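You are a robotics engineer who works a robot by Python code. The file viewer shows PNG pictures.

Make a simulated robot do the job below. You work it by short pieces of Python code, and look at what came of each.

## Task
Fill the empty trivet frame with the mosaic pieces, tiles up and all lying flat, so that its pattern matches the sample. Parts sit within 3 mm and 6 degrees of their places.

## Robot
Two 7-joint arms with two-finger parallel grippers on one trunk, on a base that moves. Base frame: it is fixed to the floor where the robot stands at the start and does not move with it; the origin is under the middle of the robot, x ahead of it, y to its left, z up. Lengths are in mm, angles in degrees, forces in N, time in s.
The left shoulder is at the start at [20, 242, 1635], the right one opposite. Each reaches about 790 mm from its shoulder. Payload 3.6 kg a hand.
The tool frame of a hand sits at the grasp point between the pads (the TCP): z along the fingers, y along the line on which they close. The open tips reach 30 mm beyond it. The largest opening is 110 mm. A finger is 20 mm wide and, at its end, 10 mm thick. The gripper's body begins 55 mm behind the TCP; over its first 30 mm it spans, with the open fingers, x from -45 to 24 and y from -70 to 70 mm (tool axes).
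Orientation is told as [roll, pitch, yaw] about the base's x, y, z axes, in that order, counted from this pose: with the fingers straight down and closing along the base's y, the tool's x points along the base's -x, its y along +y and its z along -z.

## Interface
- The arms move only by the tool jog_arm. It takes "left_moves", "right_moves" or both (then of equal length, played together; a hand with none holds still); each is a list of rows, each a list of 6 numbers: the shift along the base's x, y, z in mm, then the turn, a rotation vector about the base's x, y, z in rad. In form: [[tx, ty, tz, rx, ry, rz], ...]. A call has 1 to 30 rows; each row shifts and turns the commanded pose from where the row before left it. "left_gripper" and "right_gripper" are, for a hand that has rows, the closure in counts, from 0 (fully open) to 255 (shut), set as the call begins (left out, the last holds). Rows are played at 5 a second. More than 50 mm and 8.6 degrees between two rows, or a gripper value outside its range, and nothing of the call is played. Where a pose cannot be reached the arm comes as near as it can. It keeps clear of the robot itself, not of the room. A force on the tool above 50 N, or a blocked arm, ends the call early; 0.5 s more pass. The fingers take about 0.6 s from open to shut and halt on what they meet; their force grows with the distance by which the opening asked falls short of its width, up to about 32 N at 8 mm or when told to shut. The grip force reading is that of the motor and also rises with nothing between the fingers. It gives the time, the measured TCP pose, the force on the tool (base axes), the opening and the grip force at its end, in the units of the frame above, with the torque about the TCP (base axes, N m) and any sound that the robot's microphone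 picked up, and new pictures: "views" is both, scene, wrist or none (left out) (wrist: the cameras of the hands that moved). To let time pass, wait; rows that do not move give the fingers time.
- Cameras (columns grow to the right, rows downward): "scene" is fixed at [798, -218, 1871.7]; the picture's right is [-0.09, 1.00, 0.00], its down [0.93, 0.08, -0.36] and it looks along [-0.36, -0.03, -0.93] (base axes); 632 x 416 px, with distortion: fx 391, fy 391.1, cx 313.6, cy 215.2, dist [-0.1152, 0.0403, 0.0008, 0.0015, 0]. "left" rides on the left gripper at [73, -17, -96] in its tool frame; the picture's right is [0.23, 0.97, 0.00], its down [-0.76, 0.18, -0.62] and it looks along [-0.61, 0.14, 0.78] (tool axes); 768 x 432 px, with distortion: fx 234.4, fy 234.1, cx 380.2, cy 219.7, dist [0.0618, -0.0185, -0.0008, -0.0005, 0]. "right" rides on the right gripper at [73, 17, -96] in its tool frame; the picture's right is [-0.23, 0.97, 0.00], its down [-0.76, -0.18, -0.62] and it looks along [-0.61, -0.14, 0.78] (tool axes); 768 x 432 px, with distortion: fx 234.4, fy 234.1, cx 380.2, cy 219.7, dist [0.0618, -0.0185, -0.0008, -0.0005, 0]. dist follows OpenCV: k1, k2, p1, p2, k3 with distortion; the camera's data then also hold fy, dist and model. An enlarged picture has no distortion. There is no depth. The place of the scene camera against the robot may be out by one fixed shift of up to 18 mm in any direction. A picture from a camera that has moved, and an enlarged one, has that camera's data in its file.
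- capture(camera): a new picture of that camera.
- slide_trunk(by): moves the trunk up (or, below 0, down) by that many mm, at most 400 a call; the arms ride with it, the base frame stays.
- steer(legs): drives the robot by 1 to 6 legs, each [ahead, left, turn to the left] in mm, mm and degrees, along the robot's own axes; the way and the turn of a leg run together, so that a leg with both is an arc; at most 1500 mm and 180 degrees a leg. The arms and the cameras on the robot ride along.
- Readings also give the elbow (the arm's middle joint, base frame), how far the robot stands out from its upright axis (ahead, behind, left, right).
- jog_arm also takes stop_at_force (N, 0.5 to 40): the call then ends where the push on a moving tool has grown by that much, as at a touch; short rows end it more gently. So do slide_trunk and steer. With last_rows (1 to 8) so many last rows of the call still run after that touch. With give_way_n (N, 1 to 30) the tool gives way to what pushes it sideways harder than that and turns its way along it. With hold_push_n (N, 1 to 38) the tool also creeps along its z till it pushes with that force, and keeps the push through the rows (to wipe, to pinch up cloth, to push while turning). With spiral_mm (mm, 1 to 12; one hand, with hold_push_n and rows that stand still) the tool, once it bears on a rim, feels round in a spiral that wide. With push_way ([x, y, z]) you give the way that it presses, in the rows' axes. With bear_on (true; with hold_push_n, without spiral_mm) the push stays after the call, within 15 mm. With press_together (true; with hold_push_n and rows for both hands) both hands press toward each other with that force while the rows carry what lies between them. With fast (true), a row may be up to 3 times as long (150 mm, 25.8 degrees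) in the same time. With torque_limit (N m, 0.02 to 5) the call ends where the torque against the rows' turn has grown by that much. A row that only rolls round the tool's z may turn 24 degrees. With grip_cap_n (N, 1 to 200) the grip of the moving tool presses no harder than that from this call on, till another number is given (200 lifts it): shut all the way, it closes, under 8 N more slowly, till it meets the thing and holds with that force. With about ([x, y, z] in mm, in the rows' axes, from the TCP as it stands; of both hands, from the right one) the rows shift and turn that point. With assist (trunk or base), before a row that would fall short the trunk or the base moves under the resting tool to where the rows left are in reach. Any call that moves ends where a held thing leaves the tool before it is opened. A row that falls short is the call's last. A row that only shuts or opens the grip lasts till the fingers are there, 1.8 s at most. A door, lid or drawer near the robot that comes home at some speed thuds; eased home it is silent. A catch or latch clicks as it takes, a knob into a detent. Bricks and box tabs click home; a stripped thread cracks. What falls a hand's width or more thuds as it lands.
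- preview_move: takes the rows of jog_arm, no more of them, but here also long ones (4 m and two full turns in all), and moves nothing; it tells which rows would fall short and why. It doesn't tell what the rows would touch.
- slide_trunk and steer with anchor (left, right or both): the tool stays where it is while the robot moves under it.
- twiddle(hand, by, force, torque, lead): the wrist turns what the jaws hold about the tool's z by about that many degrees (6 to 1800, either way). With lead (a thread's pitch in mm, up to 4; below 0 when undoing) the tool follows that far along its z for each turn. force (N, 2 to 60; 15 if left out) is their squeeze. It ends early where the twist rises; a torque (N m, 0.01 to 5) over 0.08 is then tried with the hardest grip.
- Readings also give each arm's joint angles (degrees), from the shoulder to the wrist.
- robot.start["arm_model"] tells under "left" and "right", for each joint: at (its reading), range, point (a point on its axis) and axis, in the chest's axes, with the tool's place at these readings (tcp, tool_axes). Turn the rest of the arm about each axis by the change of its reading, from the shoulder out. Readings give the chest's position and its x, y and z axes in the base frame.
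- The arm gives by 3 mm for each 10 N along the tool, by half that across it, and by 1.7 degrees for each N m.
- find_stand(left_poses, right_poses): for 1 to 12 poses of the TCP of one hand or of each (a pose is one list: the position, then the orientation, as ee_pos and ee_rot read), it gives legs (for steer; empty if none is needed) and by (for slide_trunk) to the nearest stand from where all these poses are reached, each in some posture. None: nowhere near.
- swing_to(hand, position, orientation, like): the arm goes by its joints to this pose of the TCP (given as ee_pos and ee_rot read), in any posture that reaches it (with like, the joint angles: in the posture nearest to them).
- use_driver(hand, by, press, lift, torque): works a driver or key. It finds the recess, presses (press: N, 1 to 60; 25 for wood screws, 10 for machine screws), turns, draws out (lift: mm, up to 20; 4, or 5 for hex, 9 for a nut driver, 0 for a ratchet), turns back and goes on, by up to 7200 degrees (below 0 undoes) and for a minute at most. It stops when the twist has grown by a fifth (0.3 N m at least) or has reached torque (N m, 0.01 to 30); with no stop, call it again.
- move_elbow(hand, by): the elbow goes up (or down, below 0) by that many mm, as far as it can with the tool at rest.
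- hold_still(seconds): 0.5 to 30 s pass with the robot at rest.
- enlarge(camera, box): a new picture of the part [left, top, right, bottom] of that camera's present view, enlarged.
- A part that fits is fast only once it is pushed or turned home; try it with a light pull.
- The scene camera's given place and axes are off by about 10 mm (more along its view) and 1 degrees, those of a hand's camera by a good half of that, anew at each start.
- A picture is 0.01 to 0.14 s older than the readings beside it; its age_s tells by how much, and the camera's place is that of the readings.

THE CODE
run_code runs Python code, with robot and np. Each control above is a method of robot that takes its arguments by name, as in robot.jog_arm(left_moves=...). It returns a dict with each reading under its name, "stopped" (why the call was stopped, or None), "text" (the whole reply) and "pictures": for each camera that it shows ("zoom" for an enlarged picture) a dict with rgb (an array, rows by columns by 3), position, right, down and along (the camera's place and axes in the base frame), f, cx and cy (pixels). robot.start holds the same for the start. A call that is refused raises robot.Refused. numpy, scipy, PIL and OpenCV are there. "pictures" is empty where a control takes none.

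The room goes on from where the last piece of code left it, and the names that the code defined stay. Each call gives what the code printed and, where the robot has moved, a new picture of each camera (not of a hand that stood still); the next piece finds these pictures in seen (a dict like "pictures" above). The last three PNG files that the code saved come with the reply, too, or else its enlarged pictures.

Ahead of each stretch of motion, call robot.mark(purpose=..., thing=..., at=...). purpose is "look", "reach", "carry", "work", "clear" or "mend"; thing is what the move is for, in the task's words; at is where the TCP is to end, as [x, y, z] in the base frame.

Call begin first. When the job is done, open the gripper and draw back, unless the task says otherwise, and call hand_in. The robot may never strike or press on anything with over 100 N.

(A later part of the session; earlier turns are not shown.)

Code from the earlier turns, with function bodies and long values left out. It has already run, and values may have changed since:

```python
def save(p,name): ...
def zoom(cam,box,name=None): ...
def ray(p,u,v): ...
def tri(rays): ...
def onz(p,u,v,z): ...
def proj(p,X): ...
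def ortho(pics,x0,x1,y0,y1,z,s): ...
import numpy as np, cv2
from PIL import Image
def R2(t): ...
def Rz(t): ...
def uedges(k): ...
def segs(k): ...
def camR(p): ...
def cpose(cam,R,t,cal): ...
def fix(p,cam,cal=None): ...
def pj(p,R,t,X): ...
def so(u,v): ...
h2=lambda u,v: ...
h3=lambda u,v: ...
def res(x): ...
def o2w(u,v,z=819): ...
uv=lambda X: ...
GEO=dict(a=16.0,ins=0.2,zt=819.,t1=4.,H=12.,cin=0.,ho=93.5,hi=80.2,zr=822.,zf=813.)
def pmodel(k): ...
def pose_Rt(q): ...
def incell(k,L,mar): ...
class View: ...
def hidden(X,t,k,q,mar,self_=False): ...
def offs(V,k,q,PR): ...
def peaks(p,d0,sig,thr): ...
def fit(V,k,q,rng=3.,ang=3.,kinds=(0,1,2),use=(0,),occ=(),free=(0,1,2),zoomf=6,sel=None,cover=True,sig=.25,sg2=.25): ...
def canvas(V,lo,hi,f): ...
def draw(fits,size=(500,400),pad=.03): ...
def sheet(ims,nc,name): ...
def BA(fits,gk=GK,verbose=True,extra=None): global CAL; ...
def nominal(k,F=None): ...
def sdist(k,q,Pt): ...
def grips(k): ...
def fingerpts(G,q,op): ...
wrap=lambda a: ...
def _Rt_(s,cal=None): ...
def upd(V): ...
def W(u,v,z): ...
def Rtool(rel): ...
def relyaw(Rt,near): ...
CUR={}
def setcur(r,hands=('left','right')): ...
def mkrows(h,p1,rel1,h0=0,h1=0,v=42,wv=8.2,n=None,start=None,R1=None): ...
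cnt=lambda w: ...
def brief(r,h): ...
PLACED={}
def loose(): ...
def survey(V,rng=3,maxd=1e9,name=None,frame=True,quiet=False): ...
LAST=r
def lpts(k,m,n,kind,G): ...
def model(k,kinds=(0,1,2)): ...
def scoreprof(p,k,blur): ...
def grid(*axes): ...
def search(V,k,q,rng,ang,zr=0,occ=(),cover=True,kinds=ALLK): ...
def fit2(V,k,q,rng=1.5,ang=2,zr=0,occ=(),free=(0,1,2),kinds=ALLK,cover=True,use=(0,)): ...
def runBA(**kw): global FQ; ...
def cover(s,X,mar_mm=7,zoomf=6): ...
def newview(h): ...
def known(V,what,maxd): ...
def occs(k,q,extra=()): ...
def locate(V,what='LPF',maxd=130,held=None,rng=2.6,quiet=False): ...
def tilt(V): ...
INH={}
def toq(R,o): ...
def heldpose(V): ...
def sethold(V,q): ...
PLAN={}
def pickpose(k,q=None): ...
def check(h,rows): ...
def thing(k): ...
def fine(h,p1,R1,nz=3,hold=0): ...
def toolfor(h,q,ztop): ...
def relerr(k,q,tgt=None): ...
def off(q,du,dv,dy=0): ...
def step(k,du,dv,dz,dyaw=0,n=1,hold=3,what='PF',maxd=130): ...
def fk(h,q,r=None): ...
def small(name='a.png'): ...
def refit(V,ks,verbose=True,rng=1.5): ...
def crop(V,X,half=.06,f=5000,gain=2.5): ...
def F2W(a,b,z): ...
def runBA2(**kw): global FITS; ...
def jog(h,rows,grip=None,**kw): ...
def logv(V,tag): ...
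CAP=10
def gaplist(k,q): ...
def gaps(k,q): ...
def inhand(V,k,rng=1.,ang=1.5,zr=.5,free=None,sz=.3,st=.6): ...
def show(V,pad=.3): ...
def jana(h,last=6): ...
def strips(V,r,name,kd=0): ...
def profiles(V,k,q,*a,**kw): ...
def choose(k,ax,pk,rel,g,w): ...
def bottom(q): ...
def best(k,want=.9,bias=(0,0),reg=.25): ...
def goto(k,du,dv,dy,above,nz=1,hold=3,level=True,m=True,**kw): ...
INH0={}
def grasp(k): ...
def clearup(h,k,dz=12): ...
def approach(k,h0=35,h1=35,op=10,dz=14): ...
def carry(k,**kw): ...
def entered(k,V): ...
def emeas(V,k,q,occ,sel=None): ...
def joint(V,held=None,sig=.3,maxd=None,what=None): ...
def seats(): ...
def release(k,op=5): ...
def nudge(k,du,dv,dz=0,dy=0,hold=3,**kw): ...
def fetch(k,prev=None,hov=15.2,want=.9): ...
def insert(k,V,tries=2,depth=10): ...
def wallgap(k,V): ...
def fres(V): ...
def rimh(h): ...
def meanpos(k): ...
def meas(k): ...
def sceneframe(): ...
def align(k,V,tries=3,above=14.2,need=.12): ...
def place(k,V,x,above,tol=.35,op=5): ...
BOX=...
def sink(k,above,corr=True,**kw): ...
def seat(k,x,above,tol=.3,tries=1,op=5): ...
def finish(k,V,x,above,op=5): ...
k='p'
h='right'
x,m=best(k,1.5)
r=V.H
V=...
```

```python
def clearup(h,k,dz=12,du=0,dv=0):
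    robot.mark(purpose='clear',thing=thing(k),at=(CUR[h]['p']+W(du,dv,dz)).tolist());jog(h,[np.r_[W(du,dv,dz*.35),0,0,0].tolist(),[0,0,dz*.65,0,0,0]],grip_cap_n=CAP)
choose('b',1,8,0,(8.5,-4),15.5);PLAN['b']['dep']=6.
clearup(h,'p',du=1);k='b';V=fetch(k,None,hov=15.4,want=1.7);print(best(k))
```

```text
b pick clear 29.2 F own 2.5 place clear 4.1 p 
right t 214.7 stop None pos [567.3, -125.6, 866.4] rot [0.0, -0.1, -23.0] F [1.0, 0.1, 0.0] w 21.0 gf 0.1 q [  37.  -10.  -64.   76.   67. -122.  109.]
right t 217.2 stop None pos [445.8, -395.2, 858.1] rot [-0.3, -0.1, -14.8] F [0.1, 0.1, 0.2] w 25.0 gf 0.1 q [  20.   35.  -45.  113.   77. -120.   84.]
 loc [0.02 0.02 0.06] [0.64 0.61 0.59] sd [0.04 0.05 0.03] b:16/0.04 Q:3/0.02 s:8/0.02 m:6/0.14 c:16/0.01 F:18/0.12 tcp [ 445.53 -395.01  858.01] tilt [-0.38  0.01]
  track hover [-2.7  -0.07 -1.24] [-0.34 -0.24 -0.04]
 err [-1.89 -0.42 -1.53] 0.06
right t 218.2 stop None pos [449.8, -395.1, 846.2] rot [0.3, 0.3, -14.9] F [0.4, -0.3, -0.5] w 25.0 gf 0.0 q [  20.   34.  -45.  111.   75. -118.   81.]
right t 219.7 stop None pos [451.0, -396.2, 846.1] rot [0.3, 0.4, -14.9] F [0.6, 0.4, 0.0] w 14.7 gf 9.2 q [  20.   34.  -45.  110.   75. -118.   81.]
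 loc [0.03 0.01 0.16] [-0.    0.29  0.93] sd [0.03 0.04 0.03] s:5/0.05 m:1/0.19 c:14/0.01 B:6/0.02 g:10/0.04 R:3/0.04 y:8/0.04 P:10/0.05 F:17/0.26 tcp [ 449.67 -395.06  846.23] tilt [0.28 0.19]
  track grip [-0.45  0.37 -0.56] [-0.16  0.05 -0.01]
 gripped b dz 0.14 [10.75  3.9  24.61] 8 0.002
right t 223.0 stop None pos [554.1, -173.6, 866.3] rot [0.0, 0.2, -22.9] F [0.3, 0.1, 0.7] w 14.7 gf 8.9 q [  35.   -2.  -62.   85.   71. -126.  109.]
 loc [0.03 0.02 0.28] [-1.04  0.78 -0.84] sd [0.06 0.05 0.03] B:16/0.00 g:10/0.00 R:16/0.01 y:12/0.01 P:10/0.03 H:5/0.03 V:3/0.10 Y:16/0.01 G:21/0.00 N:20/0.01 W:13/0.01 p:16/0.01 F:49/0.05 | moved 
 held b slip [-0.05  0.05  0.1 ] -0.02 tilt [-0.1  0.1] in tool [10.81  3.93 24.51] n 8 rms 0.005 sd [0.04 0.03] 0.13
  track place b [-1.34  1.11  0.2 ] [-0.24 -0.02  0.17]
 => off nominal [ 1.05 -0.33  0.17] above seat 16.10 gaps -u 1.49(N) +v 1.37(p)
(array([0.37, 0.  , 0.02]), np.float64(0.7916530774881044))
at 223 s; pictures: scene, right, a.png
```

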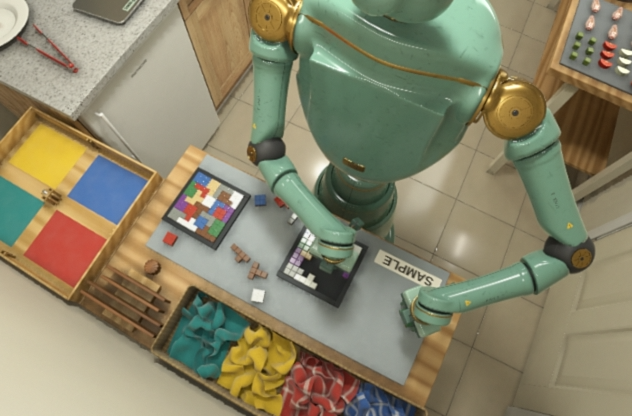

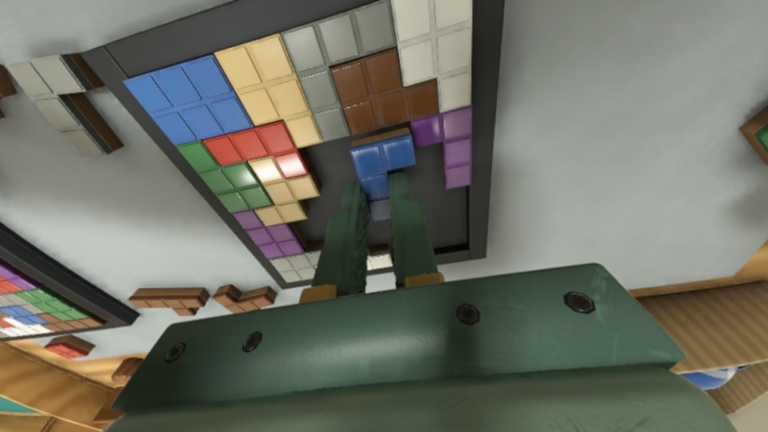

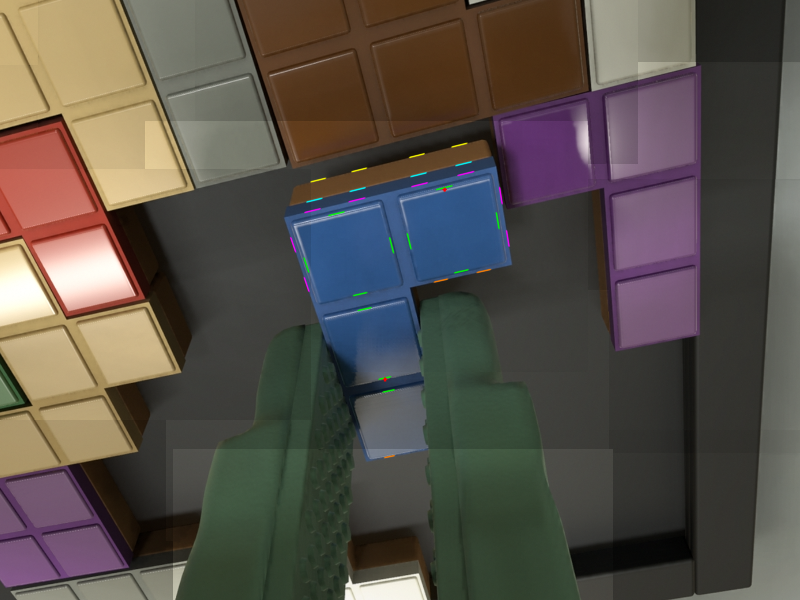

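```python
V=goto(k,.3,.1,0,4,level=False)
if LAST['right_ft_force'][2]<2.5:V,ok=seat(k,np.array([-.25,.2,0]),.3)
show(V)
```

```text
right t 223.9 stop None pos [552.2, -171.7, 855.8] rot [0.0, 0.2, -22.9] F [-0.6, 0.0, 0.1] w 14.7 gf 9.0 q [  34.   -2.  -63.   83.   69. -123.  107.]
 loc [0.05 0.06 0.22] [-0.71  0.54  0.8 ] sd [0.06 0.05 0.03] B:16/0.01 g:10/0.01 R:14/0.01 y:12/0.01 P:10/0.02 H:5/0.01 V:3/0.02 Y:14/0.01 G:22/0.00 N:20/0.01 W:14/0.01 p:14/0.01 F:48/0.07 | moved 
 held b slip [-0.04  0.04  0.07] -0.08 tilt [-0.15  0.02] in tool [10.8   3.92 24.54] n 8 rms 0.003 sd [0.04 0.03] 0.13
  track place b [-1.88  1.32  0.29] [-0.26 -0.07  0.18]
 => off nominal [-0.22  0.4   0.11] above seat 4.17 gaps -u 0.24(N) +v 0.67(p)
right t 224.8 stop None pos [551.3, -173.3, 851.6] rot [0.0, 0.2, -22.9] F [-0.5, -0.2, 0.6] w 14.9 gf 4.0 q [  34.   -2.  -63.   83.   68. -122.  107.]
 loc [ 0.04 -0.01  0.3 ] [-0.99  0.11  0.28] sd [0.06 0.05 0.03] B:16/0.01 g:10/0.01 R:14/0.02 y:12/0.02 P:10/0.02 H:5/0.02 V:3/0.00 Y:14/0.01 G:22/0.01 N:20/0.01 W:14/0.01 p:16/0.01 F:49/0.04 | moved N[-0.25 -0.24  0.52]
 held b slip [-0.06  0.08  0.16] 0.04 tilt [-0.18  0.03] in tool [10.83  3.95 24.45] n 8 rms 0.008 sd [0.04 0.03] 0.13
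  track place b [-2.11  1.13  0.55] [-0.3   0.02  0.15]
 => off nominal [-0.78  0.14  0.2 ] above seat 0.74 gaps -u -0.10(N) +v 0.97(p)
right t 225.9 stop None pos [551.3, -173.4, 851.1] rot [0.1, 0.3, -23.0] F [-0.6, -0.2, 0.0] w 20.6 gf 0.0 q [  34.   -2.  -63.   83.   68. -122.  107.]
 loc [ 0.04 -0.01  0.29] [-0.97  0.13  0.29] sd [0.06 0.05 0.03] B:16/0.01 g:10/0.02 R:14/0.01 y:12/0.02 P:10/0.02 H:4/0.01 V:6/0.02 Y:14/0.01 G:22/0.01 N:20/0.01 W:13/0.02 p:16/0.02 F:49/0.05 | moved 
  track open [-1.99  1.07  0.08] [-0.33  0.09  0.12]
 placed b [-0.79  0.43  0.42] n 14 rms 0.011 | free fit dz -0.05 rms 0.010 gaps -u -0.06(N) +v 0.68(p)
 SEATS B[-0.14 -0.37 -0.29] g[-0.37 -0.49 -0.25] R[ 0.07 -0.15 -0.07] y[ 0.02  0.08 -0.5 ] P[-0.85 -0.29 -0.92] H[-0.28 -0.34 -0.22] V[ 0.52  0.29 -0.17] Y[-0.38 -0.05 -0.15] G[-0.38 -0.16 -0.23] N[-0.24 -0.22  0.47] W[-0.32 -0.26  0.17] p[-0.9   0.48 -0.26] b[-0.79  0.43  0.42]
at 226 s; pictures: scene, right, a.png
```

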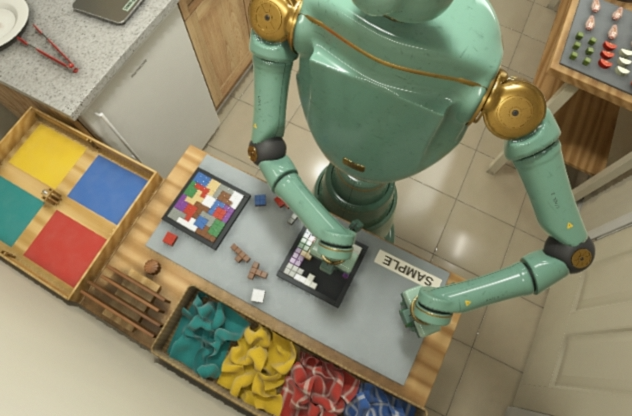

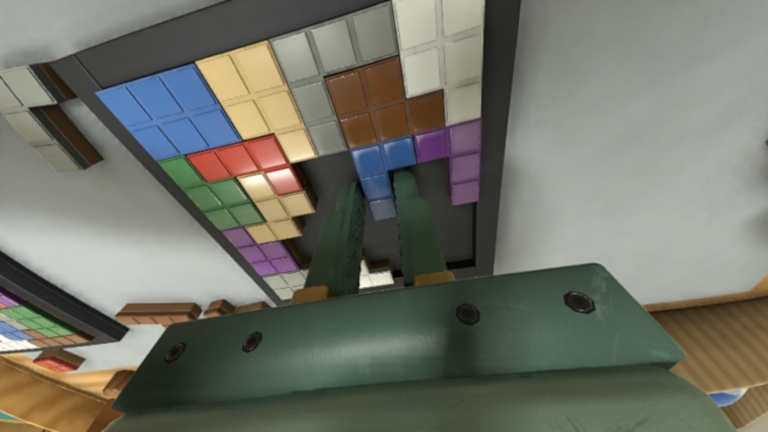

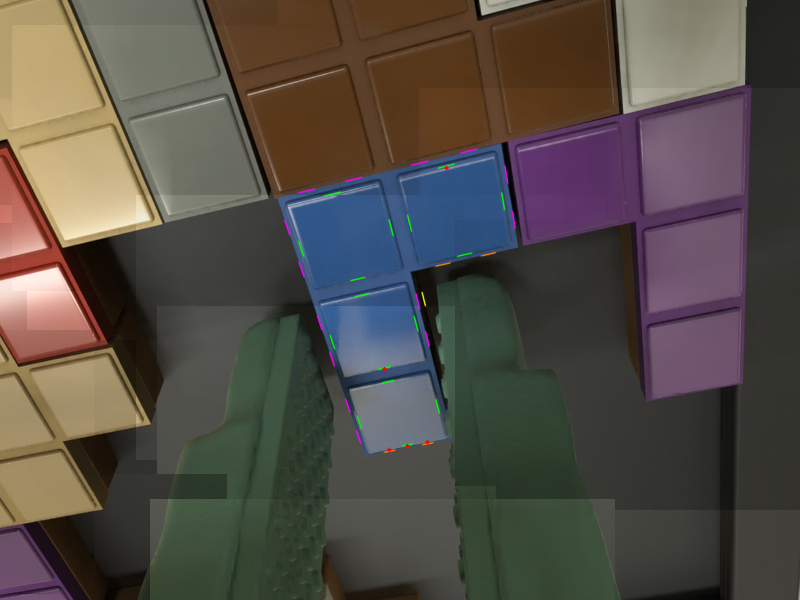

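```python
DEP=3.6
choose('Q',1,64,0,(-3,-1.6),31.5)
def toph(h): return 30.7-INH[h][1][2]+.9
k='Q';V=fetch(k,'b',hov=15.0);print(best(k));seats()
```

```text
Q pick clear 15.2 c own 4.7 place clear -7.9 P 
right t 226.7 stop None pos [553.2, -171.5, 862.2] rot [0.1, 0.2, -23.0] F [0.1, 0.0, 0.1] w 20.6 gf 0.1 q [  35.   -2.  -62.   84.   70. -125.  109.]
right t 229.4 stop None pos [375.6, -329.3, 862.2] rot [0.3, 0.2, 41.1] F [0.7, 0.6, -0.4] w 41.6 gf 0.1 q [  18.   40.  -59.  127.   73. -120.   44.]
 loc [-0.02 -0.    0.03] [ 0.19 -1.24  0.43] sd [0.06 0.08 0.06] Q:16/0.02 s:8/0.06 c:12/0.02 F:4/0.13 tcp [ 375.78 -329.33  862.43] tilt [0.23 0.3 ]
  track hover [-0.64 -1.   -0.57] [-0.04  0.13 -0.25]
 err [-1.21 -2.97  0.48] -0.13
right t 230.3 stop None pos [377.9, -325.0, 847.8] rot [-0.5, 0.0, 41.1] F [0.0, 0.1, 0.1] w 41.6 gf 0.1 q [  17.   38.  -60.  125.   69. -118.   42.]
right t 231.4 stop None pos [377.0, -324.8, 848.4] rot [-0.4, 0.1, 41.2] F [-0.3, 0.5, -0.2] w 31.1 gf 8.8 q [  17.   38.  -60.  125.   69. -118.   42.]
 loc [ 0.   -0.   -0.02] [ 0.03 -0.96  0.24] sd [0.07 0.09 0.09] s:5/0.01 c:8/0.01 tcp [ 377.57 -324.37  847.95] tilt [-0.36 -0.21]
  track grip [-0.88  1.05 -0.56] [-0.29 -0.21 -0.39]
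 gripped Q dz 0.74 [-0.58  1.64 25.65] 7 0.001
right t 234.9 stop None pos [566.1, -238.5, 866.9] rot [-0.3, -0.2, -22.3] F [0.0, 1.1, 0.3] w 30.9 gf 9.2 q [  36.    4.  -57.   87.   73. -126.  103.]
 loc [ 0.03 -0.03  0.22] [ 0.11  0.55 -0.07] sd [0.05 0.06 0.03] s:4/0.15 B:5/0.00 g:14/0.01 R:16/0.01 y:24/0.01 P:6/0.01 H:2/0.04 V:6/0.02 Y:4/0.00 G:2/0.01 p:9/0.01 b:15/0.01 F:39/0.07 | moved 
 held Q slip [-0.01 -0.03 -0.  ] 0.05 tilt [ 0.02 -0.17] in tool [-0.59  1.61 25.66] n 7 rms 0.002 sd [0.07 0.07] 0.09
  track place Q [-1.3   1.   -0.39] [-0.29 -0.06  0.08]
 => off nominal [0.21 0.17 0.52] above seat 14.81 gaps -u 0.74(y) +u -0.07(H) -v 0.66(P) +v 0.44(V)
(array([-0.04,  0.09, -0.28]), np.float64(0.4292733707490772))
 SEATS B[-0.13 -0.37 -0.29] g[-0.37 -0.49 -0.21] R[ 0.08 -0.14 -0.06] y[ 0.02  0.09 -0.5 ] P[-0.85 -0.27 -0.92] H[-0.27 -0.31 -0.21] V[ 0.53  0.29 -0.17] Y[-0.37 -0.06 -0.15] G[-0.36 -0.16 -0.22] N[-0.24 -0.22  0.47] W[-0.32 -0.26  0.17] p[-0.9   0.5  -0.27] b[-0.8   0.4   0.36]
at 235 s; pictures: scene, right, a.png
```

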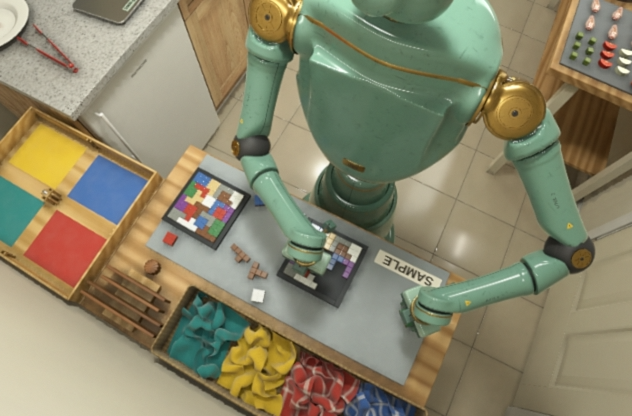

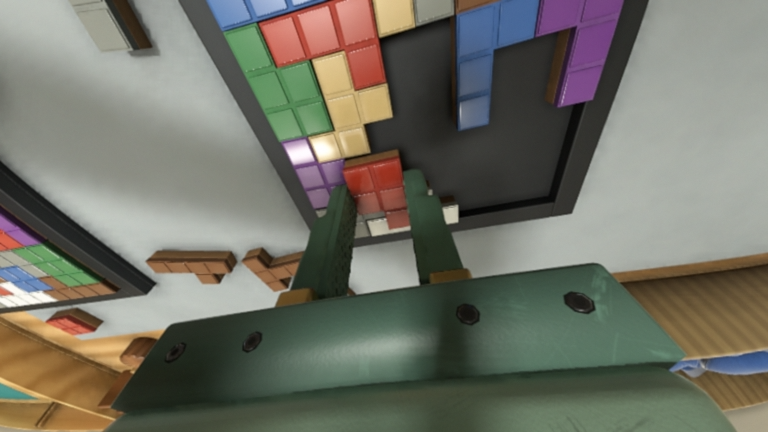

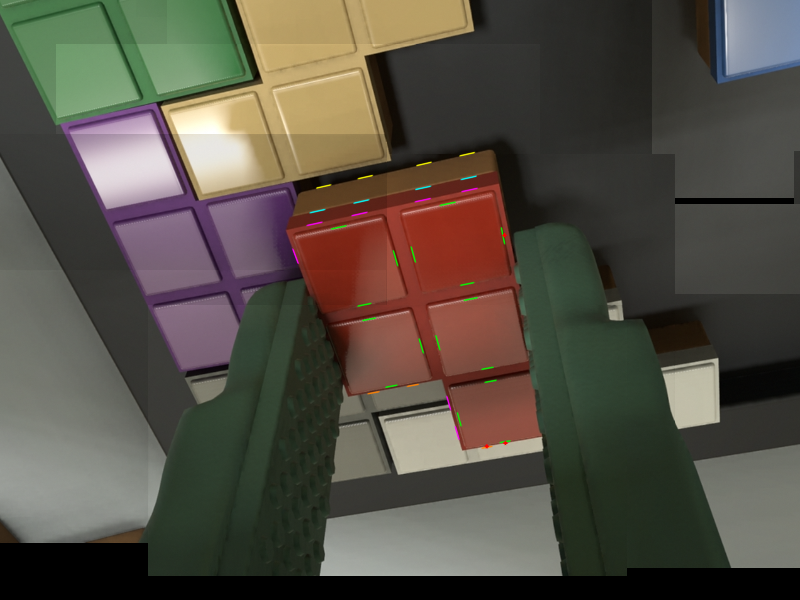

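```python
s9=open('lib9.py').read();s9=s9[:s9.index('def goto')].replace("(q[3]-q0[3])/sz,","(q[3]-q0[3])/sz,(ypad(V,k,R,o))/.04,");exec(s9)
def ypad(V,k,R,o):
    X=o+R@np.r_[PLAN[k]['g']*GEO['a']/16,-2];return (V.Rt.T@(X-V.tcp))[1]-(-.11 if V.cam=='right' else 0)
s8=open('lib8.py').read();s8=s8[s8.index('def grasp'):s8.index('def carry')].replace('def grasp','def _grasp').replace("zr=.6,free=(0,1,2,3),occ=occs(k,q));sethold(V,r['q']);V.H=r","zr=0,free=(0,1,2),occ=occs(k,q));sethold(V,r['q']);r=inhand(V,k,sz=.25,st=.15)");exec(s8)
INH0[h]=(INH0[h][0],np.array([-.95,1.5,26.3]));INH[h]=INH0[h];r=inhand(V,k);print(relerr(k,r['q']),r['q'][3]-GEO['zp'],gaps(k,bottom(r['q'])));print(np.c_[r['kd'],r['m'],r['n'],r['e']][np.isin(r['kd'],(0,4))]);small()
```

```text
held Q slip [-0.09  0.01  0.12] 0.21 tilt [ 0.13 -0.45] in tool [-0.86  1.48 26.18] n 7 rms 0.012 sd [0.06 0.05] 0.08
[0.49 0.04 0.69] 14.293542701912315 -u 1.07(y) +u -0.44(H) -v 0.52(P) +v 0.44(V)
[[ 0.   -1.3  -0.39 -1.    0.    0.01]
 [ 0.   -1.3  -0.81 -1.    0.    0.02]
 [ 0.   -1.01 -1.1   0.   -1.    0.01]
 [ 0.   -1.3   0.61 -1.    0.   -0.02]
 [ 0.   -1.3   0.19 -1.    0.   -0.01]
 [ 4.    0.7  -0.81  1.    0.   -0.06]
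 [ 4.    0.7  -0.39  1.    0.   -0.07]
 [ 4.    1.7   0.19  1.    0.   -0.14]
 [ 0.    0.99 -0.1   0.   -1.   -0.01]
 [ 0.    1.41 -0.1   0.   -1.    0.  ]]
at 235 s; pictures: a.png
```

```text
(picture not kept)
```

```python
s11=open('lib11.py').read();s11=s11[s11.index('def goto'):s11.index('def align')].replace("d if abs(d)>.27 else 0","round(d*2)/2 if abs(d)>.3 else 0");exec(s11)
def insert(k,V,tries=3,depth=10.3,need=.15):
    V,ok=align(k,V,tries,above=14.0,need=need)
    if ok:V=sink(k,depth);ok=entered(k,V)
    show(V);return V,ok
V,ok=insert(k,V)
```

```text
target [-0.04  0.09 -0.28] min gap 0.43
right t 235.8 stop None pos [564.4, -239.8, 866.9] rot [-0.4, -0.1, -23.2] F [-0.4, -0.1, 0.1] w 30.9 gf 9.3 q [  36.    4.  -57.   87.   73. -126.  104.]
 loc [0.03 0.03 0.21] [ 0.28 -0.21  0.17] sd [0.05 0.06 0.03] s:4/0.11 B:5/0.00 g:14/0.01 R:17/0.00 y:24/0.01 P:6/0.01 H:2/0.02 V:6/0.04 Y:4/0.00 G:3/0.00 p:9/0.01 b:15/0.01 F:40/0.07 | moved 
 held Q slip [-0.11  0.03  0.13] 0.23 tilt [ 0.07 -0.53] in tool [-0.84  1.48 26.17] n 7 rms 0.014 sd [0.05 0.05] 0.08
  track place Q [-1.32  0.59 -0.52] [-0.32 -0.11  0.09]
 => off nominal [-0.11 -0.37 -0.29] above seat 13.83 gaps -u 0.47(y) +u 0.42(H) -v 0.43(H) +v 1.30(V)
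 ALIGNED gap 0.42
right t 236.7 stop None pos [565.7, -240.0, 862.9] rot [-0.4, -0.1, -23.2] F [0.1, -0.9, 0.6] w 30.9 gf 9.2 q [  36.    4.  -58.   87.   72. -125.  103.]
 loc [0.   0.04 0.17] [-1.    0.32  0.23] sd [0.06 0.07 0.03] s:3/0.05 B:6/0.00 g:14/0.01 R:17/0.01 y:22/0.01 P:6/0.02 H:2/0.00 V:6/0.03 Y:4/0.01 G:3/0.00 p:9/0.01 b:15/0.01 F:39/0.06 | moved 
 held Q slip [-0.09  0.01  0.12] 0.15 tilt [ 0.02 -0.45] in tool [-0.87  1.47 26.18] n 7 rms 0.010 sd [0.05 0.05] 0.08
  track place Q [-1.53  1.34 -0.47] [-0.3  -0.09  0.08]
 => off nominal [-0.24  0.74 -0.37] above seat 10.34 gaps -u 0.34(y) +u 0.57(H) -v 1.49(H) +v 0.20(V)
 entered True 0.15 0.28
at 237 s; pictures: scene, right, a.png
```

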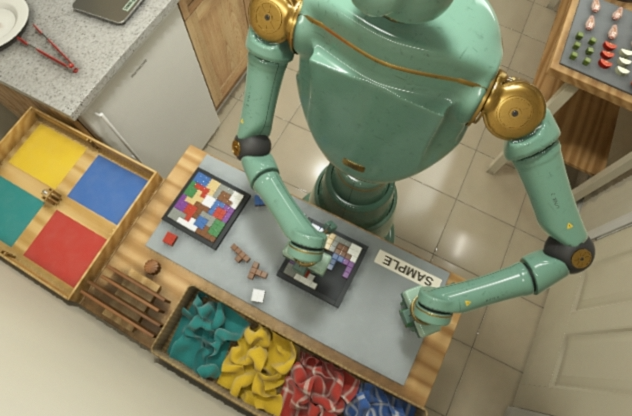

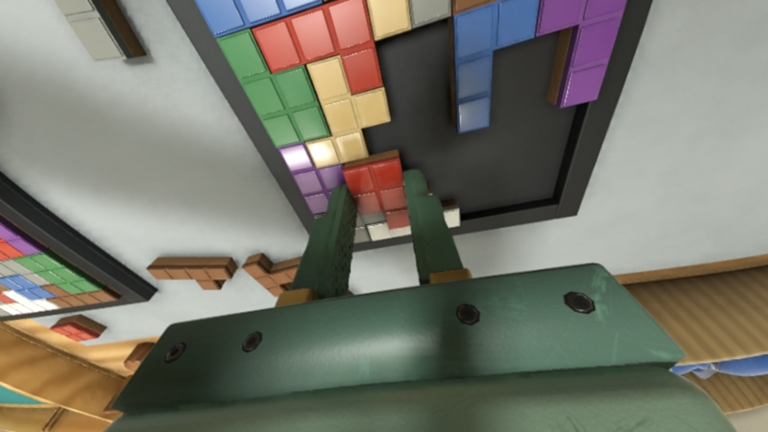

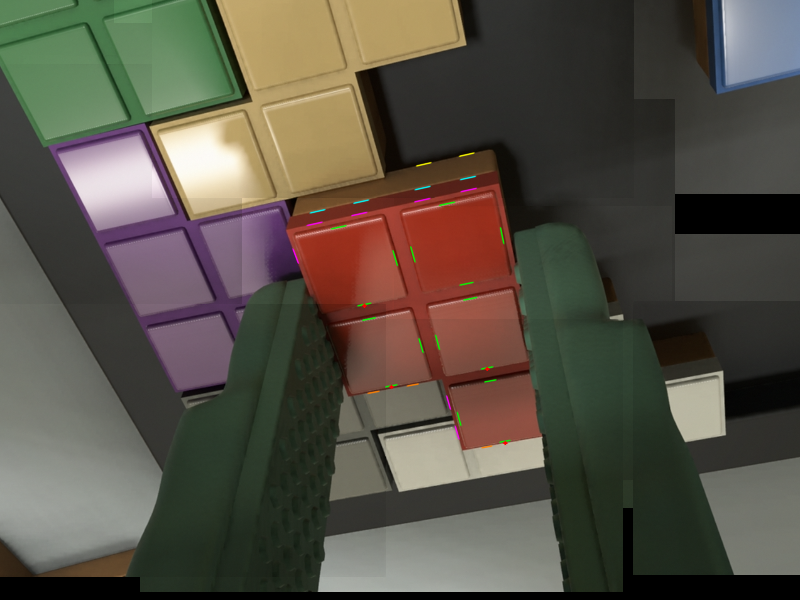

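```python
BOX['Q']=(-.2,.6,-.9,.35)
V,ok=seat(k,np.array([.15,-.2,-.3]),toph(h))
```

```text
right t 237.6 stop None pos [565.7, -239.8, 857.3] rot [-0.4, -0.1, -23.2] F [0.6, 0.3, 0.0] w 31.3 gf 3.6 q [  36.    4.  -58.   86.   72. -124.  102.]
 loc [-0.01  0.02  0.12] [-0.76 -0.15 -0.94] sd [0.06 0.06 0.03] s:3/0.06 B:5/0.00 g:14/0.02 R:17/0.01 y:22/0.01 P:6/0.02 H:2/0.01 V:6/0.03 Y:4/0.01 G:2/0.00 p:9/0.01 b:15/0.00 F:40/0.07 | moved 
 held Q slip [-0.08 -0.01  0.08] 0.06 tilt [-0.05 -0.33] in tool [-0.88  1.46 26.22] n 7 rms 0.020 sd [0.05 0.05] 0.08
  track place Q [-1.65  1.43 -0.61] [-0.29 -0.01  0.1 ]
 => off nominal [-0.09  0.16 -0.44] above seat 5.22 gaps -u 0.47(y) +u 0.48(H) -v 0.86(H) +v 0.82(V)
right t 238.2 stop None pos [566.2, -239.8, 857.3] rot [-0.3, -0.1, -23.3] F [0.3, 0.5, 0.2] w 36.4 gf 0.0 q [  36.    4.  -58.   86.   72. -124.  102.]
 loc [0.   0.01 0.12] [-0.77 -0.15 -0.95] sd [0.06 0.06 0.03] s:3/0.07 B:5/0.00 g:14/0.01 R:16/0.01 y:24/0.01 P:10/0.03 H:6/0.01 V:10/0.03 Y:3/0.00 G:2/0.00 p:9/0.00 b:15/0.01 F:39/0.07 | moved P[-0.63  0.45 -0.6 ]
  track open [-1.23  1.57 -0.63] [-0.31  0.01  0.09]
 placed Q [ 0.11  0.18 -0.81] n 16 rms 0.014 | free fit dz 0.02 rms 0.013 gaps -u 0.52(y) +u 0.44(H) -v 0.37(P) +v 0.84(V)
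 SEATS B[-0.14 -0.39 -0.25] g[-0.4  -0.5  -0.19] R[ 0.07 -0.2  -0.04] y[-0.02  0.11 -0.47] P[-0.63  0.45 -0.6 ] H[-0.18 -0.32 -0.27] V[ 0.5   0.26 -0.07] Y[-0.4  -0.08 -0.18] G[-0.39 -0.18 -0.26] N[-0.24 -0.22  0.47] W[-0.32 -0.26  0.17] p[-0.94  0.5  -0.29] b[-0.84  0.38  0.38] Q[ 0.11  0.18 -0.81]
at 238 s; pictures: scene, right, a.png
```

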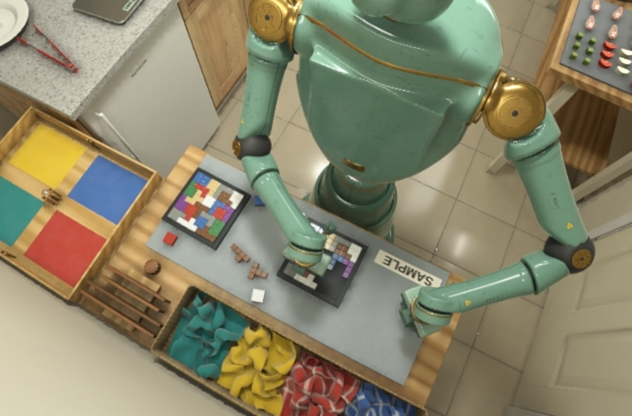

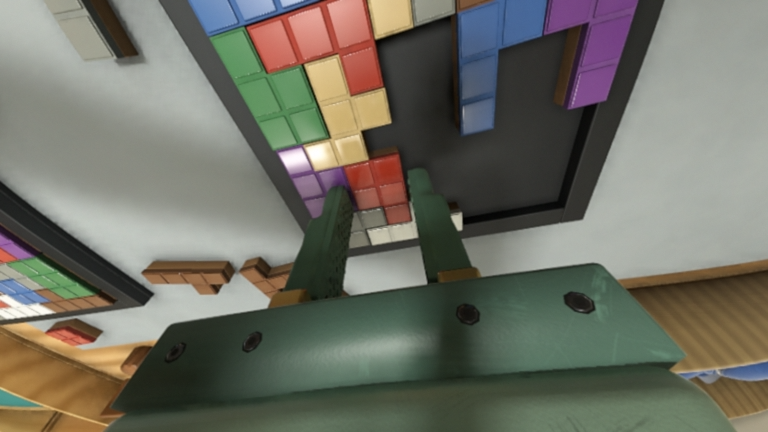

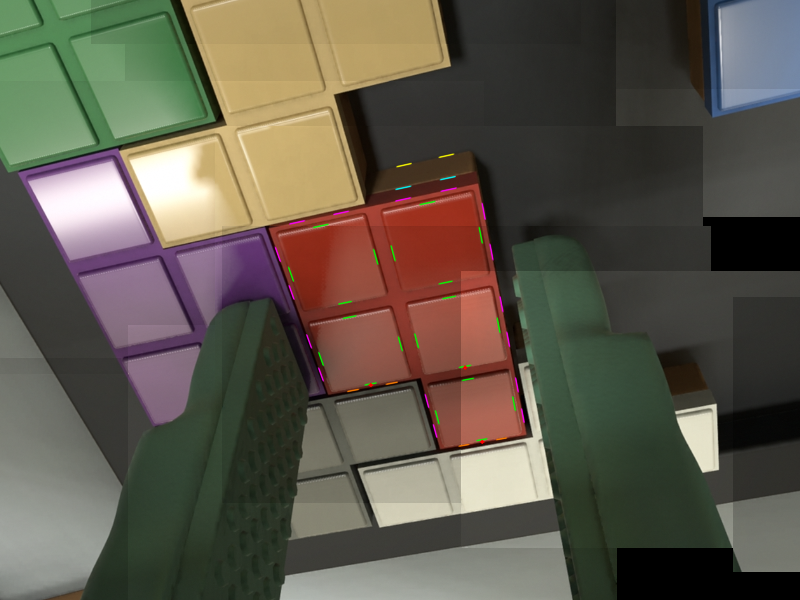

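```python
choose('n',1,96,0,(11,0),15.5)
k='n';V=fetch(k,'Q',hov=15.0);print(best(k));seats()
```

```text
n pick clear 20.0 w own 2.6 place clear -6.8 Q 
right t 239.0 stop None pos [566.2, -238.1, 869.9] rot [-0.3, -0.1, -23.3] F [0.8, -0.1, -0.4] w 36.0 gf 0.1 q [  36.    4.  -57.   88.   74. -127.  104.]
right t 242.5 stop None pos [590.5, -363.3, 860.5] rot [0.0, 0.1, 73.0] F [-0.2, -0.8, 0.3] w 27.3 gf 0.0 q [  43.   17.  -56.   82.   78. -114.  -10.]
 loc [0.07 0.05 0.06] [ 0.79 -1.06  0.91] sd [0.06 0.05 0.07] n:18/0.03 w:5/0.16 m:14/0.06 P:10/0.18 H:6/0.04 F:19/0.14 tcp [ 590.11 -364.23  862.03] tilt [0.02 0.01]
  track hover [-1.42 -0.64 -0.72] [ 0.05 -0.19 -0.16]
 err [-2.26 -1.97  0.08] 0.03
right t 243.3 stop None pos [592.9, -360.8, 848.1] rot [-0.1, 0.1, 73.0] F [0.1, 0.2, -0.9] w 27.3 gf 0.0 q [  42.   16.  -56.   78.   75. -111.  -13.]
right t 244.5 stop None pos [592.8, -360.9, 848.5] rot [0.0, 0.1, 73.0] F [-0.3, 0.3, 2.4] w 14.9 gf 8.1 q [  43.   16.  -56.   78.   75. -111.  -13.]
 loc [ 0.04 -0.05  0.02] [ 0.52 -1.43 -0.93] sd [0.04 0.04 0.07] w:6/0.20 s:7/0.16 m:11/0.01 g:8/0.06 y:3/0.03 P:9/0.09 H:3/0.14 F:19/0.19 tcp [ 593.35 -361.82  848.35] tilt [ 0.03 -0.08]
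  track grip [-0.68  0.15 -0.31] [ 0.11 -0.24 -0.18]
 held n slip [-0.01 -0.    0.01] -0.02 tilt [-0.   -0.05] in tool [11.72 -0.08 26.78] n 10 rms 0.003 sd [0.02 0.03] 0.06
 gripped n dz 0.01 [11.72 -0.08 26.78] 10 0.003
right t 248.8 stop None pos [568.7, -213.4, 869.6] rot [0.1, 0.0, -22.8] F [-0.9, 0.2, -0.1] w 14.8 gf 7.8 q [  37.    1.  -59.   85.   73. -125.  104.]
 loc [ 0.03 -0.    0.21] [-0.03 -0.19 -0.31] sd [0.05 0.05 0.03] s:5/0.05 B:7/0.00 g:14/0.01 R:18/0.01 y:19/0.01 P:10/0.02 H:4/0.02 Y:9/0.00 G:6/0.00 N:8/0.01 W:2/0.01 p:14/0.01 b:17/0.01 Q:5/0.04 F:39/0.07 | moved N[ 0.61 -0.22  0.44] Q[ 0.1  -0.84 -0.79]
 held n slip [0.02 0.02 0.06] -0.04 tilt [-0.03 -0.02] in tool [11.71 -0.05 26.73] n 10 rms 0.008 sd [0.03 0.02] 0.08
  track place n [-1.28  1.4   0.47] [-0.09 -0.1   0.01]
 => off nominal [0.28 0.97 0.15] above seat 15.84 gaps -u 0.71(y) +u 0.30(Q) -v 1.39(y) +v 0.11(b)
(array([ 0.24,  0.18, -0.35]), np.float64(0.5588867532471651))
 SEATS B[-0.14 -0.39 -0.25] g[-0.4  -0.44 -0.22] R[ 0.06 -0.16 -0.05] y[-0.03  0.15 -0.48] P[-0.61  0.46 -0.59] H[-0.19 -0.31 -0.28] V[ 0.5   0.27 -0.07] Y[-0.39 -0.06 -0.15] G[-0.38 -0.18 -0.25] N[ 0.61 -0.22  0.44] W[-0.35 -0.26  0.17] p[-0.96  0.47 -0.24] b[-0.84  0.38  0.38] Q[ 0.1  -0.84 -0.79]
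at 249 s; pictures: scene, right, a.png
```

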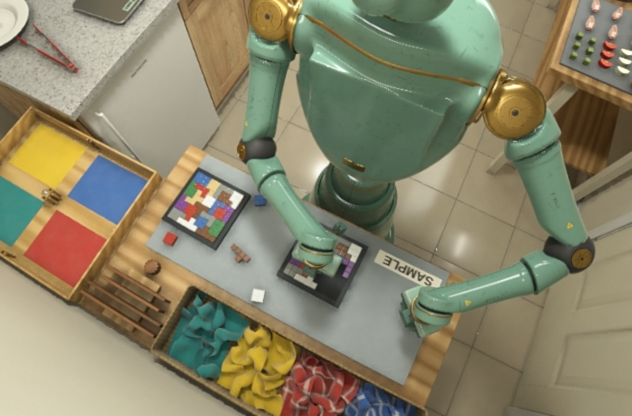

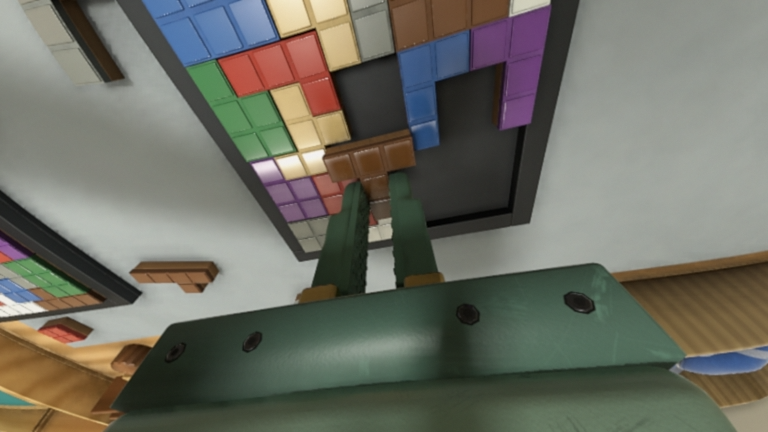

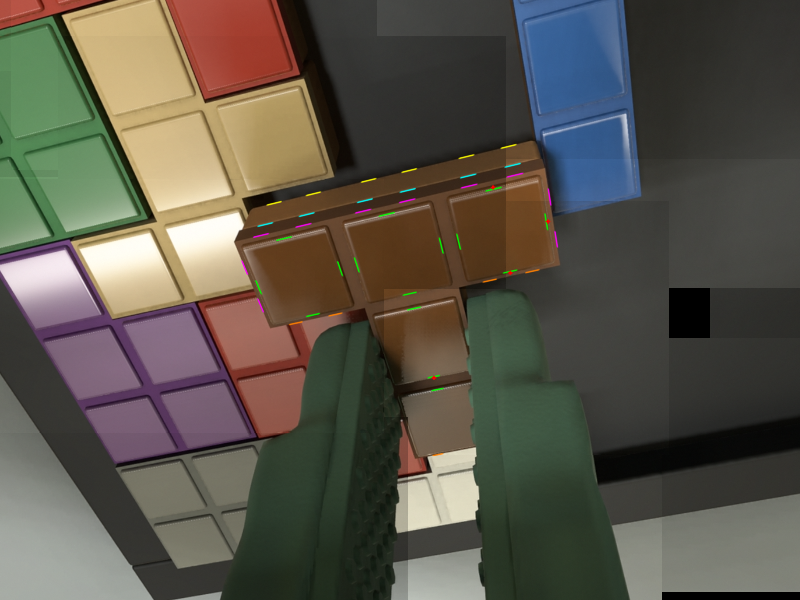

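```python
PLACED['N']=off(nominal('N'),-.24,-.22,.47);PLACED['Q']=off(nominal('Q'),.11,.18,-.81)
s12=open('lib12.py').read();s12=s12[s12.index('def joint'):s12.index('def seats')]
s12=s12.replace("""        if k in PLACED:
            s=search(V,k,q,.9,1.,0,occs(k,q,ex),False)
            if s is not None:Q[k]=s""","""        if k in PLACED and sig>.2:
            s=search(V,k,q,.9,1.,0,occs(k,q,ex),False)
            if s is not None:
                if np.linalg.norm(s[:2]-q[:2])>.35:
                    sc=[sum(np.interp(0,p['d'],scoreprof(p,k,.08)) for p in profiles(V,k,x,1.5,ALLK,occs(k,q,ex),False)) for x in(q,s)]
                    if sc[1]<1.15*sc[0]:continue
                Q[k]=s""");exec(s12)
joint(V,k,.15);INH[h]=INH0[h];r=inhand(V,k);print(gaps(k,bottom(r['q'])));seats()
V,ok=insert(k,V)
```

```text
loc [ 0.03 -0.    0.2 ] [-0.02 -0.18 -0.32] sd [0.05 0.05 0.03] s:5/0.05 B:7/0.01 g:14/0.01 R:18/0.01 y:19/0.01 P:10/0.02 H:4/0.02 Y:9/0.00 G:6/0.00 N:8/0.01 W:2/0.00 p:14/0.01 b:17/0.01 Q:5/0.00 F:39/0.07 | moved 
 held n slip [0.02 0.02 0.06] -0.04 tilt [-0.03 -0.02] in tool [11.71 -0.05 26.73] n 10 rms 0.008 sd [0.03 0.02] 0.08
-u 0.71(y) +u 0.29(Q) -v 1.05(Q) +v 0.11(b)
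 SEATS B[-0.14 -0.39 -0.25] g[-0.4  -0.43 -0.23] R[ 0.07 -0.16 -0.06] y[-0.02  0.15 -0.49] P[-0.61  0.46 -0.59] H[-0.2  -0.31 -0.29] V[ 0.5   0.27 -0.07] Y[-0.38 -0.05 -0.15] G[-0.38 -0.17 -0.24] N[-0.28 -0.22  0.33] W[-0.35 -0.26  0.17] p[-0.95  0.47 -0.22] b[-0.84  0.38  0.37] Q[ 0.1   0.19 -0.82]
 target [ 0.15  0.45 -0.03] min gap 0.52
right t 249.7 stop None pos [568.6, -215.6, 867.7] rot [0.1, 0.0, -22.8] F [-0.4, 0.1, 0.1] w 14.8 gf 7.7 q [  36.    2.  -59.   85.   72. -125.  104.]
 loc [0.02 0.01 0.14] [-0.57 -0.16  0.65] sd [0.05 0.05 0.03] s:5/0.04 B:7/0.00 g:14/0.01 R:18/0.01 y:14/0.01 P:10/0.03 H:4/0.02 V:1/0.04 Y:9/0.01 G:6/0.00 N:8/0.01 p:14/0.02 b:18/0.02 Q:4/0.00 F:39/0.06 | moved 
 held n slip [0.01 0.01 0.06] -0.07 tilt [ 0.06 -0.03] in tool [11.71 -0.06 26.72] n 10 rms 0.004 sd [0.03 0.02] 0.08
  track place n [-1.18  0.41  0.63] [-0.11 -0.1   0.  ]
 => off nominal [ 0.26 -0.47  0.12] above seat 14.31 gaps -u 0.69(y) +u 0.34(Q) -v -0.38(Q) +v 1.54(b)
right t 250.6 stop None pos [568.1, -214.0, 867.1] rot [0.1, 0.0, -22.8] F [-0.3, -0.3, -0.9] w 14.8 gf 8.3 q [  36.    1.  -59.   85.   72. -125.  104.]
 loc [ 0.02 -0.05  0.17] [-0.7  -0.93  0.38] sd [0.05 0.05 0.03] s:5/0.07 B:7/0.00 g:14/0.01 R:18/0.01 y:16/0.01 P:10/0.02 H:4/0.01 Y:9/0.00 G:6/0.00 N:8/0.01 W:2/0.00 p:14/0.02 b:17/0.01 Q:5/0.01 F:39/0.08 | moved 
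 held n slip [ 0.05  0.01 -0.02] -0.03 tilt [ 0.02 -0.03] in tool [11.67 -0.05 26.8 ] n 10 rms 0.005 sd [0.03 0.02] 0.08
  track place n [-1.23  1.08  0.37] [-0.09 -0.07  0.02]
 => off nominal [0.19 0.69 0.16] above seat 13.82 gaps -u 0.61(y) +u 0.38(Q) -v 0.74(Q) +v 0.39(b)
 ALIGNED gap 0.38
right t 251.5 stop None pos [567.0, -214.0, 864.7] rot [0.1, 0.0, -22.8] F [-0.6, 0.1, 0.8] w 14.8 gf 8.5 q [  36.    2.  -59.   84.   72. -124.  104.]
 loc [-0.    0.02  0.16] [-1.5   0.53  0.02] sd [0.06 0.06 0.03] s:4/0.01 B:7/0.00 g:14/0.01 R:18/0.01 y:14/0.01 P:10/0.02 H:4/0.01 V:1/0.01 Y:9/0.00 G:6/0.01 N:8/0.01 W:2/0.00 p:12/0.02 b:16/0.01 Q:5/0.01 F:39/0.07 | moved 
 held n slip [0.03 0.02 0.04] -0.07 tilt [ 0.01 -0.05] in tool [11.7  -0.05 26.75] n 10 rms 0.005 sd [0.03 0.02] 0.08
  track place n [-1.92  0.65  0.64] [-0.06 -0.08 -0.01]
 => off nominal [-0.56  0.15  0.11] above seat 10.62 gaps -u -0.06(y) +u 1.15(Q) -v 0.24(Q) +v 0.90(b)
 entered True 0.05 0.18
at 252 s; pictures: scene, right, a.png
```

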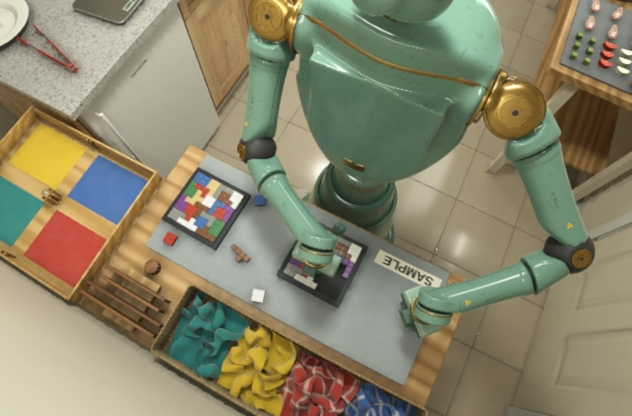

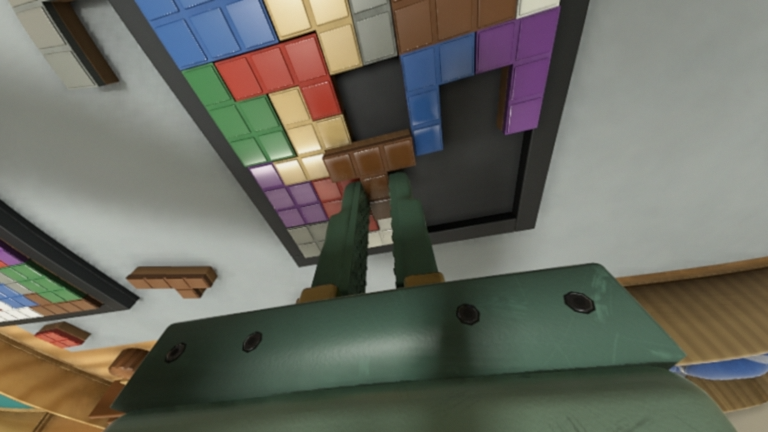

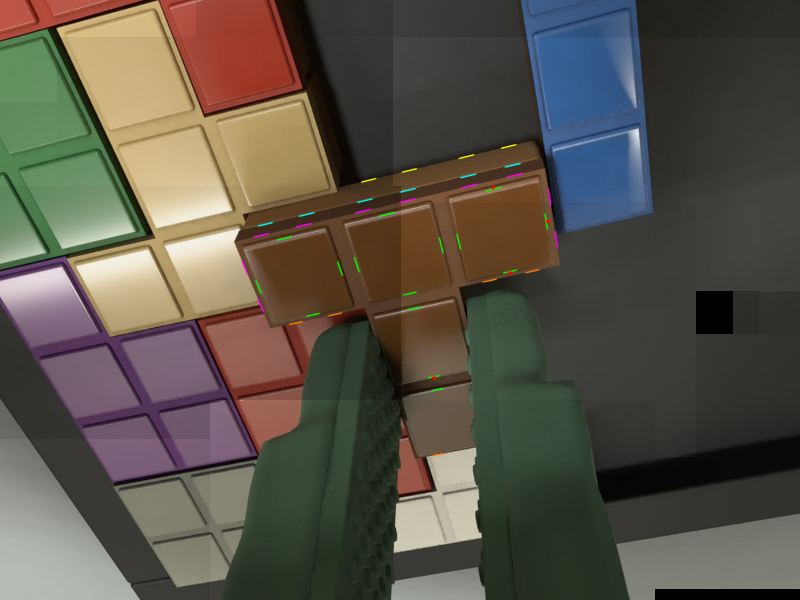

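```python
import inspect
print(relerr(k,V.H['q']),V.H['q'][3]-GEO['zp'],toph(h),best(k));print(gaplist(k,bottom(V.H['q'])));print({j:np.round(relerr(j,PLACED[j]),2).tolist() for j in PLACED});show(V)
```

```text
[-0.56  0.15  0.11] 10.61913509013334 4.852930791144422 (array([0.08, 0.46, 0.04]), np.float64(0.5443763650419068))
[(0, 'y', np.float64(-0.05542809441050022)), (0, 'y', np.float64(0.08230966177018473)), (1, 'Q', np.float64(1.1502663309272851)), (1, 'Q', np.float64(1.4087579564796429)), (2, 'y', np.float64(0.6056179786151107)), (2, 'y', np.float64(0.743355734795717)), (3, 'b', np.float64(0.976807443163272)), (3, 'b', np.float64(0.8990614664398944)), (2, 'Q', np.float64(0.23789881847052066)), (2, 'Q', np.float64(0.49639044402291577)), (1, 'V', np.float64(1.6426165158359929)), (1, 'V', np.float64(1.6855285496017944)), (2, 'Q', np.float64(0.49639044402291577)), (2, 'Q', np.float64(0.7548820695753109))]
{'B': [-0.14, -0.39, -0.29], 'g': [-0.41, -0.46, -0.23], 'R': [0.06, -0.15, -0.05], 'y': [-0.07, 0.12, -0.39], 'P': [-0.62, 0.45, -0.58], 'H': [-0.23, -0.31, -0.32], 'V': [0.53, 0.25, -0.05], 'Y': [-0.38, -0.07, -0.12], 'G': [-0.37, -0.19, -0.25], 'N': [-0.28, -0.23, 0.3], 'W': [-0.34, -0.26, 0.16], 'p': [-0.94, 0.47, -0.2], 'b': [-0.81, 0.37, 0.38], 'Q': [0.09, 0.19, -0.82]}
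at 252 s; pictures: a.png
```

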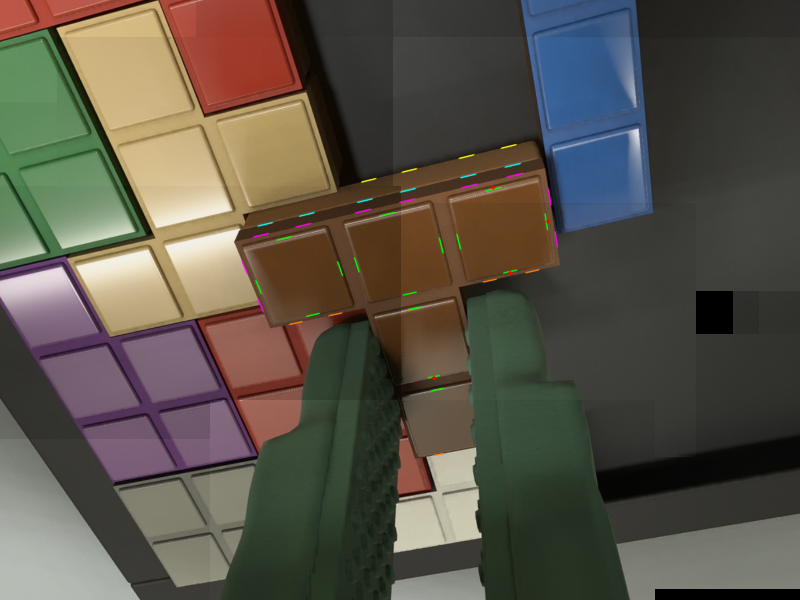

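```python
BOX['n']=(-.25,.9,-.3,.6); V,ok=seat(k,np.array([.2,.2,0]),toph(h));print(ok)
```

```text
right t 252.4 stop None pos [567.9, -215.8, 858.5] rot [0.1, 0.0, -22.8] F [-0.1, 0.0, 0.3] w 15.0 gf 4.1 q [  36.    2.  -60.   84.   71. -122.  102.]
 loc [-0.01 -0.    0.18] [-1.04  0.44  0.75] sd [0.06 0.06 0.03] s:5/0.05 B:7/0.00 g:14/0.02 R:18/0.00 y:10/0.01 P:10/0.02 H:4/0.01 V:2/0.01 Y:9/0.00 G:6/0.00 N:8/0.01 p:11/0.01 b:17/0.01 Q:2/0.04 F:39/0.12 | moved y[-0.07 -0.23 -0.37] P[-0.67  0.28 -0.2 ] Q[ 0.24  0.   -0.48]
 held n slip [0.03 0.02 0.05] -0.05 tilt [0.03 0.03] in tool [11.7  -0.05 26.74] n 10 rms 0.002 sd [0.03 0.02] 0.08
  track place n [-1.45 -0.03  0.75] [-0.07 -0.03  0.  ]
 => off nominal [ 0.27 -0.65  0.14] above seat 5.11 gaps -u 0.77(y) +u 0.48(Q) -v -0.26(Q) +v 1.73(b)
right t 253.3 stop None pos [569.6, -213.1, 858.3] rot [0.1, 0.0, -22.8] F [-0.5, -0.9, 0.1] w 15.0 gf 4.0 q [  36.    1.  -60.   83.   70. -122.  102.]
 loc [-0.01  0.    0.08] [-0.36 -0.42  0.94] sd [0.06 0.06 0.03] s:5/0.04 B:7/0.00 g:14/0.01 R:18/0.02 y:12/0.01 P:10/0.03 H:4/0.01 V:1/0.00 Y:9/0.01 G:6/0.01 N:8/0.01 p:11/0.01 b:16/0.01 Q:2/0.08 F:39/0.09 | moved Q[ 0.12  0.51 -0.34]
 held n slip [0.04 0.01 0.  ] -0.06 tilt [ 0.03 -0.03] in tool [11.69 -0.05 26.78] n 10 rms 0.005 sd [0.03 0.02] 0.08
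  track place n [-1.51  0.53  0.55] [-0.06 -0.03 -0.01]
 => off nominal [0.17 0.35 0.11] above seat 4.75 gaps -u 0.70(y) +u 0.47(Q) -v 0.30(Q) +v 0.68(b)
right t 254.4 stop None pos [569.1, -213.6, 858.3] rot [0.1, 0.0, -22.8] F [-1.1, 0.7, 1.1] w 21.6 gf 0.1 q [  36.    1.  -60.   83.   71. -122.  102.]
 loc [-0.01 -0.    0.09] [-0.43 -0.4   0.95] sd [0.06 0.06 0.03] s:5/0.04 B:7/0.00 g:14/0.02 R:18/0.01 y:14/0.01 P:9/0.02 H:3/0.01 V:5/0.01 Y:9/0.00 G:6/0.01 N:8/0.01 p:11/0.01 b:18/0.01 Q:10/0.02 F:40/0.10 | moved P[-0.69 -0.    0.12] Q[ 0.5   0.4  -0.05]
  track open [-1.79 -0.12  0.53] [-0.1   0.01  0.02]
 placed n [0.08 0.41 0.19] n 16 rms 0.012 | free fit dz 0.03 rms 0.012 gaps -u 0.62(y) +u 0.90(Q) -v 0.56(Q) +v 0.66(b)
 SEATS B[-0.13 -0.42 -0.27] g[-0.42 -0.47 -0.25] R[ 0.07 -0.17 -0.04] y[-0.08 -0.25 -0.33] P[-0.69 -0.    0.12] H[-0.26 -0.28 -0.37] V[ 0.53  0.23 -0.03] Y[-0.38 -0.1  -0.15] G[-0.37 -0.22 -0.27] N[-0.27 -0.27  0.29] W[-0.34 -0.26  0.16] p[-0.93  0.48 -0.22] b[-0.81  0.36  0.36] Q[ 0.5   0.4  -0.05] n[0.08 0.41 0.19]
True
at 254 s; pictures: scene, right, a.png
```

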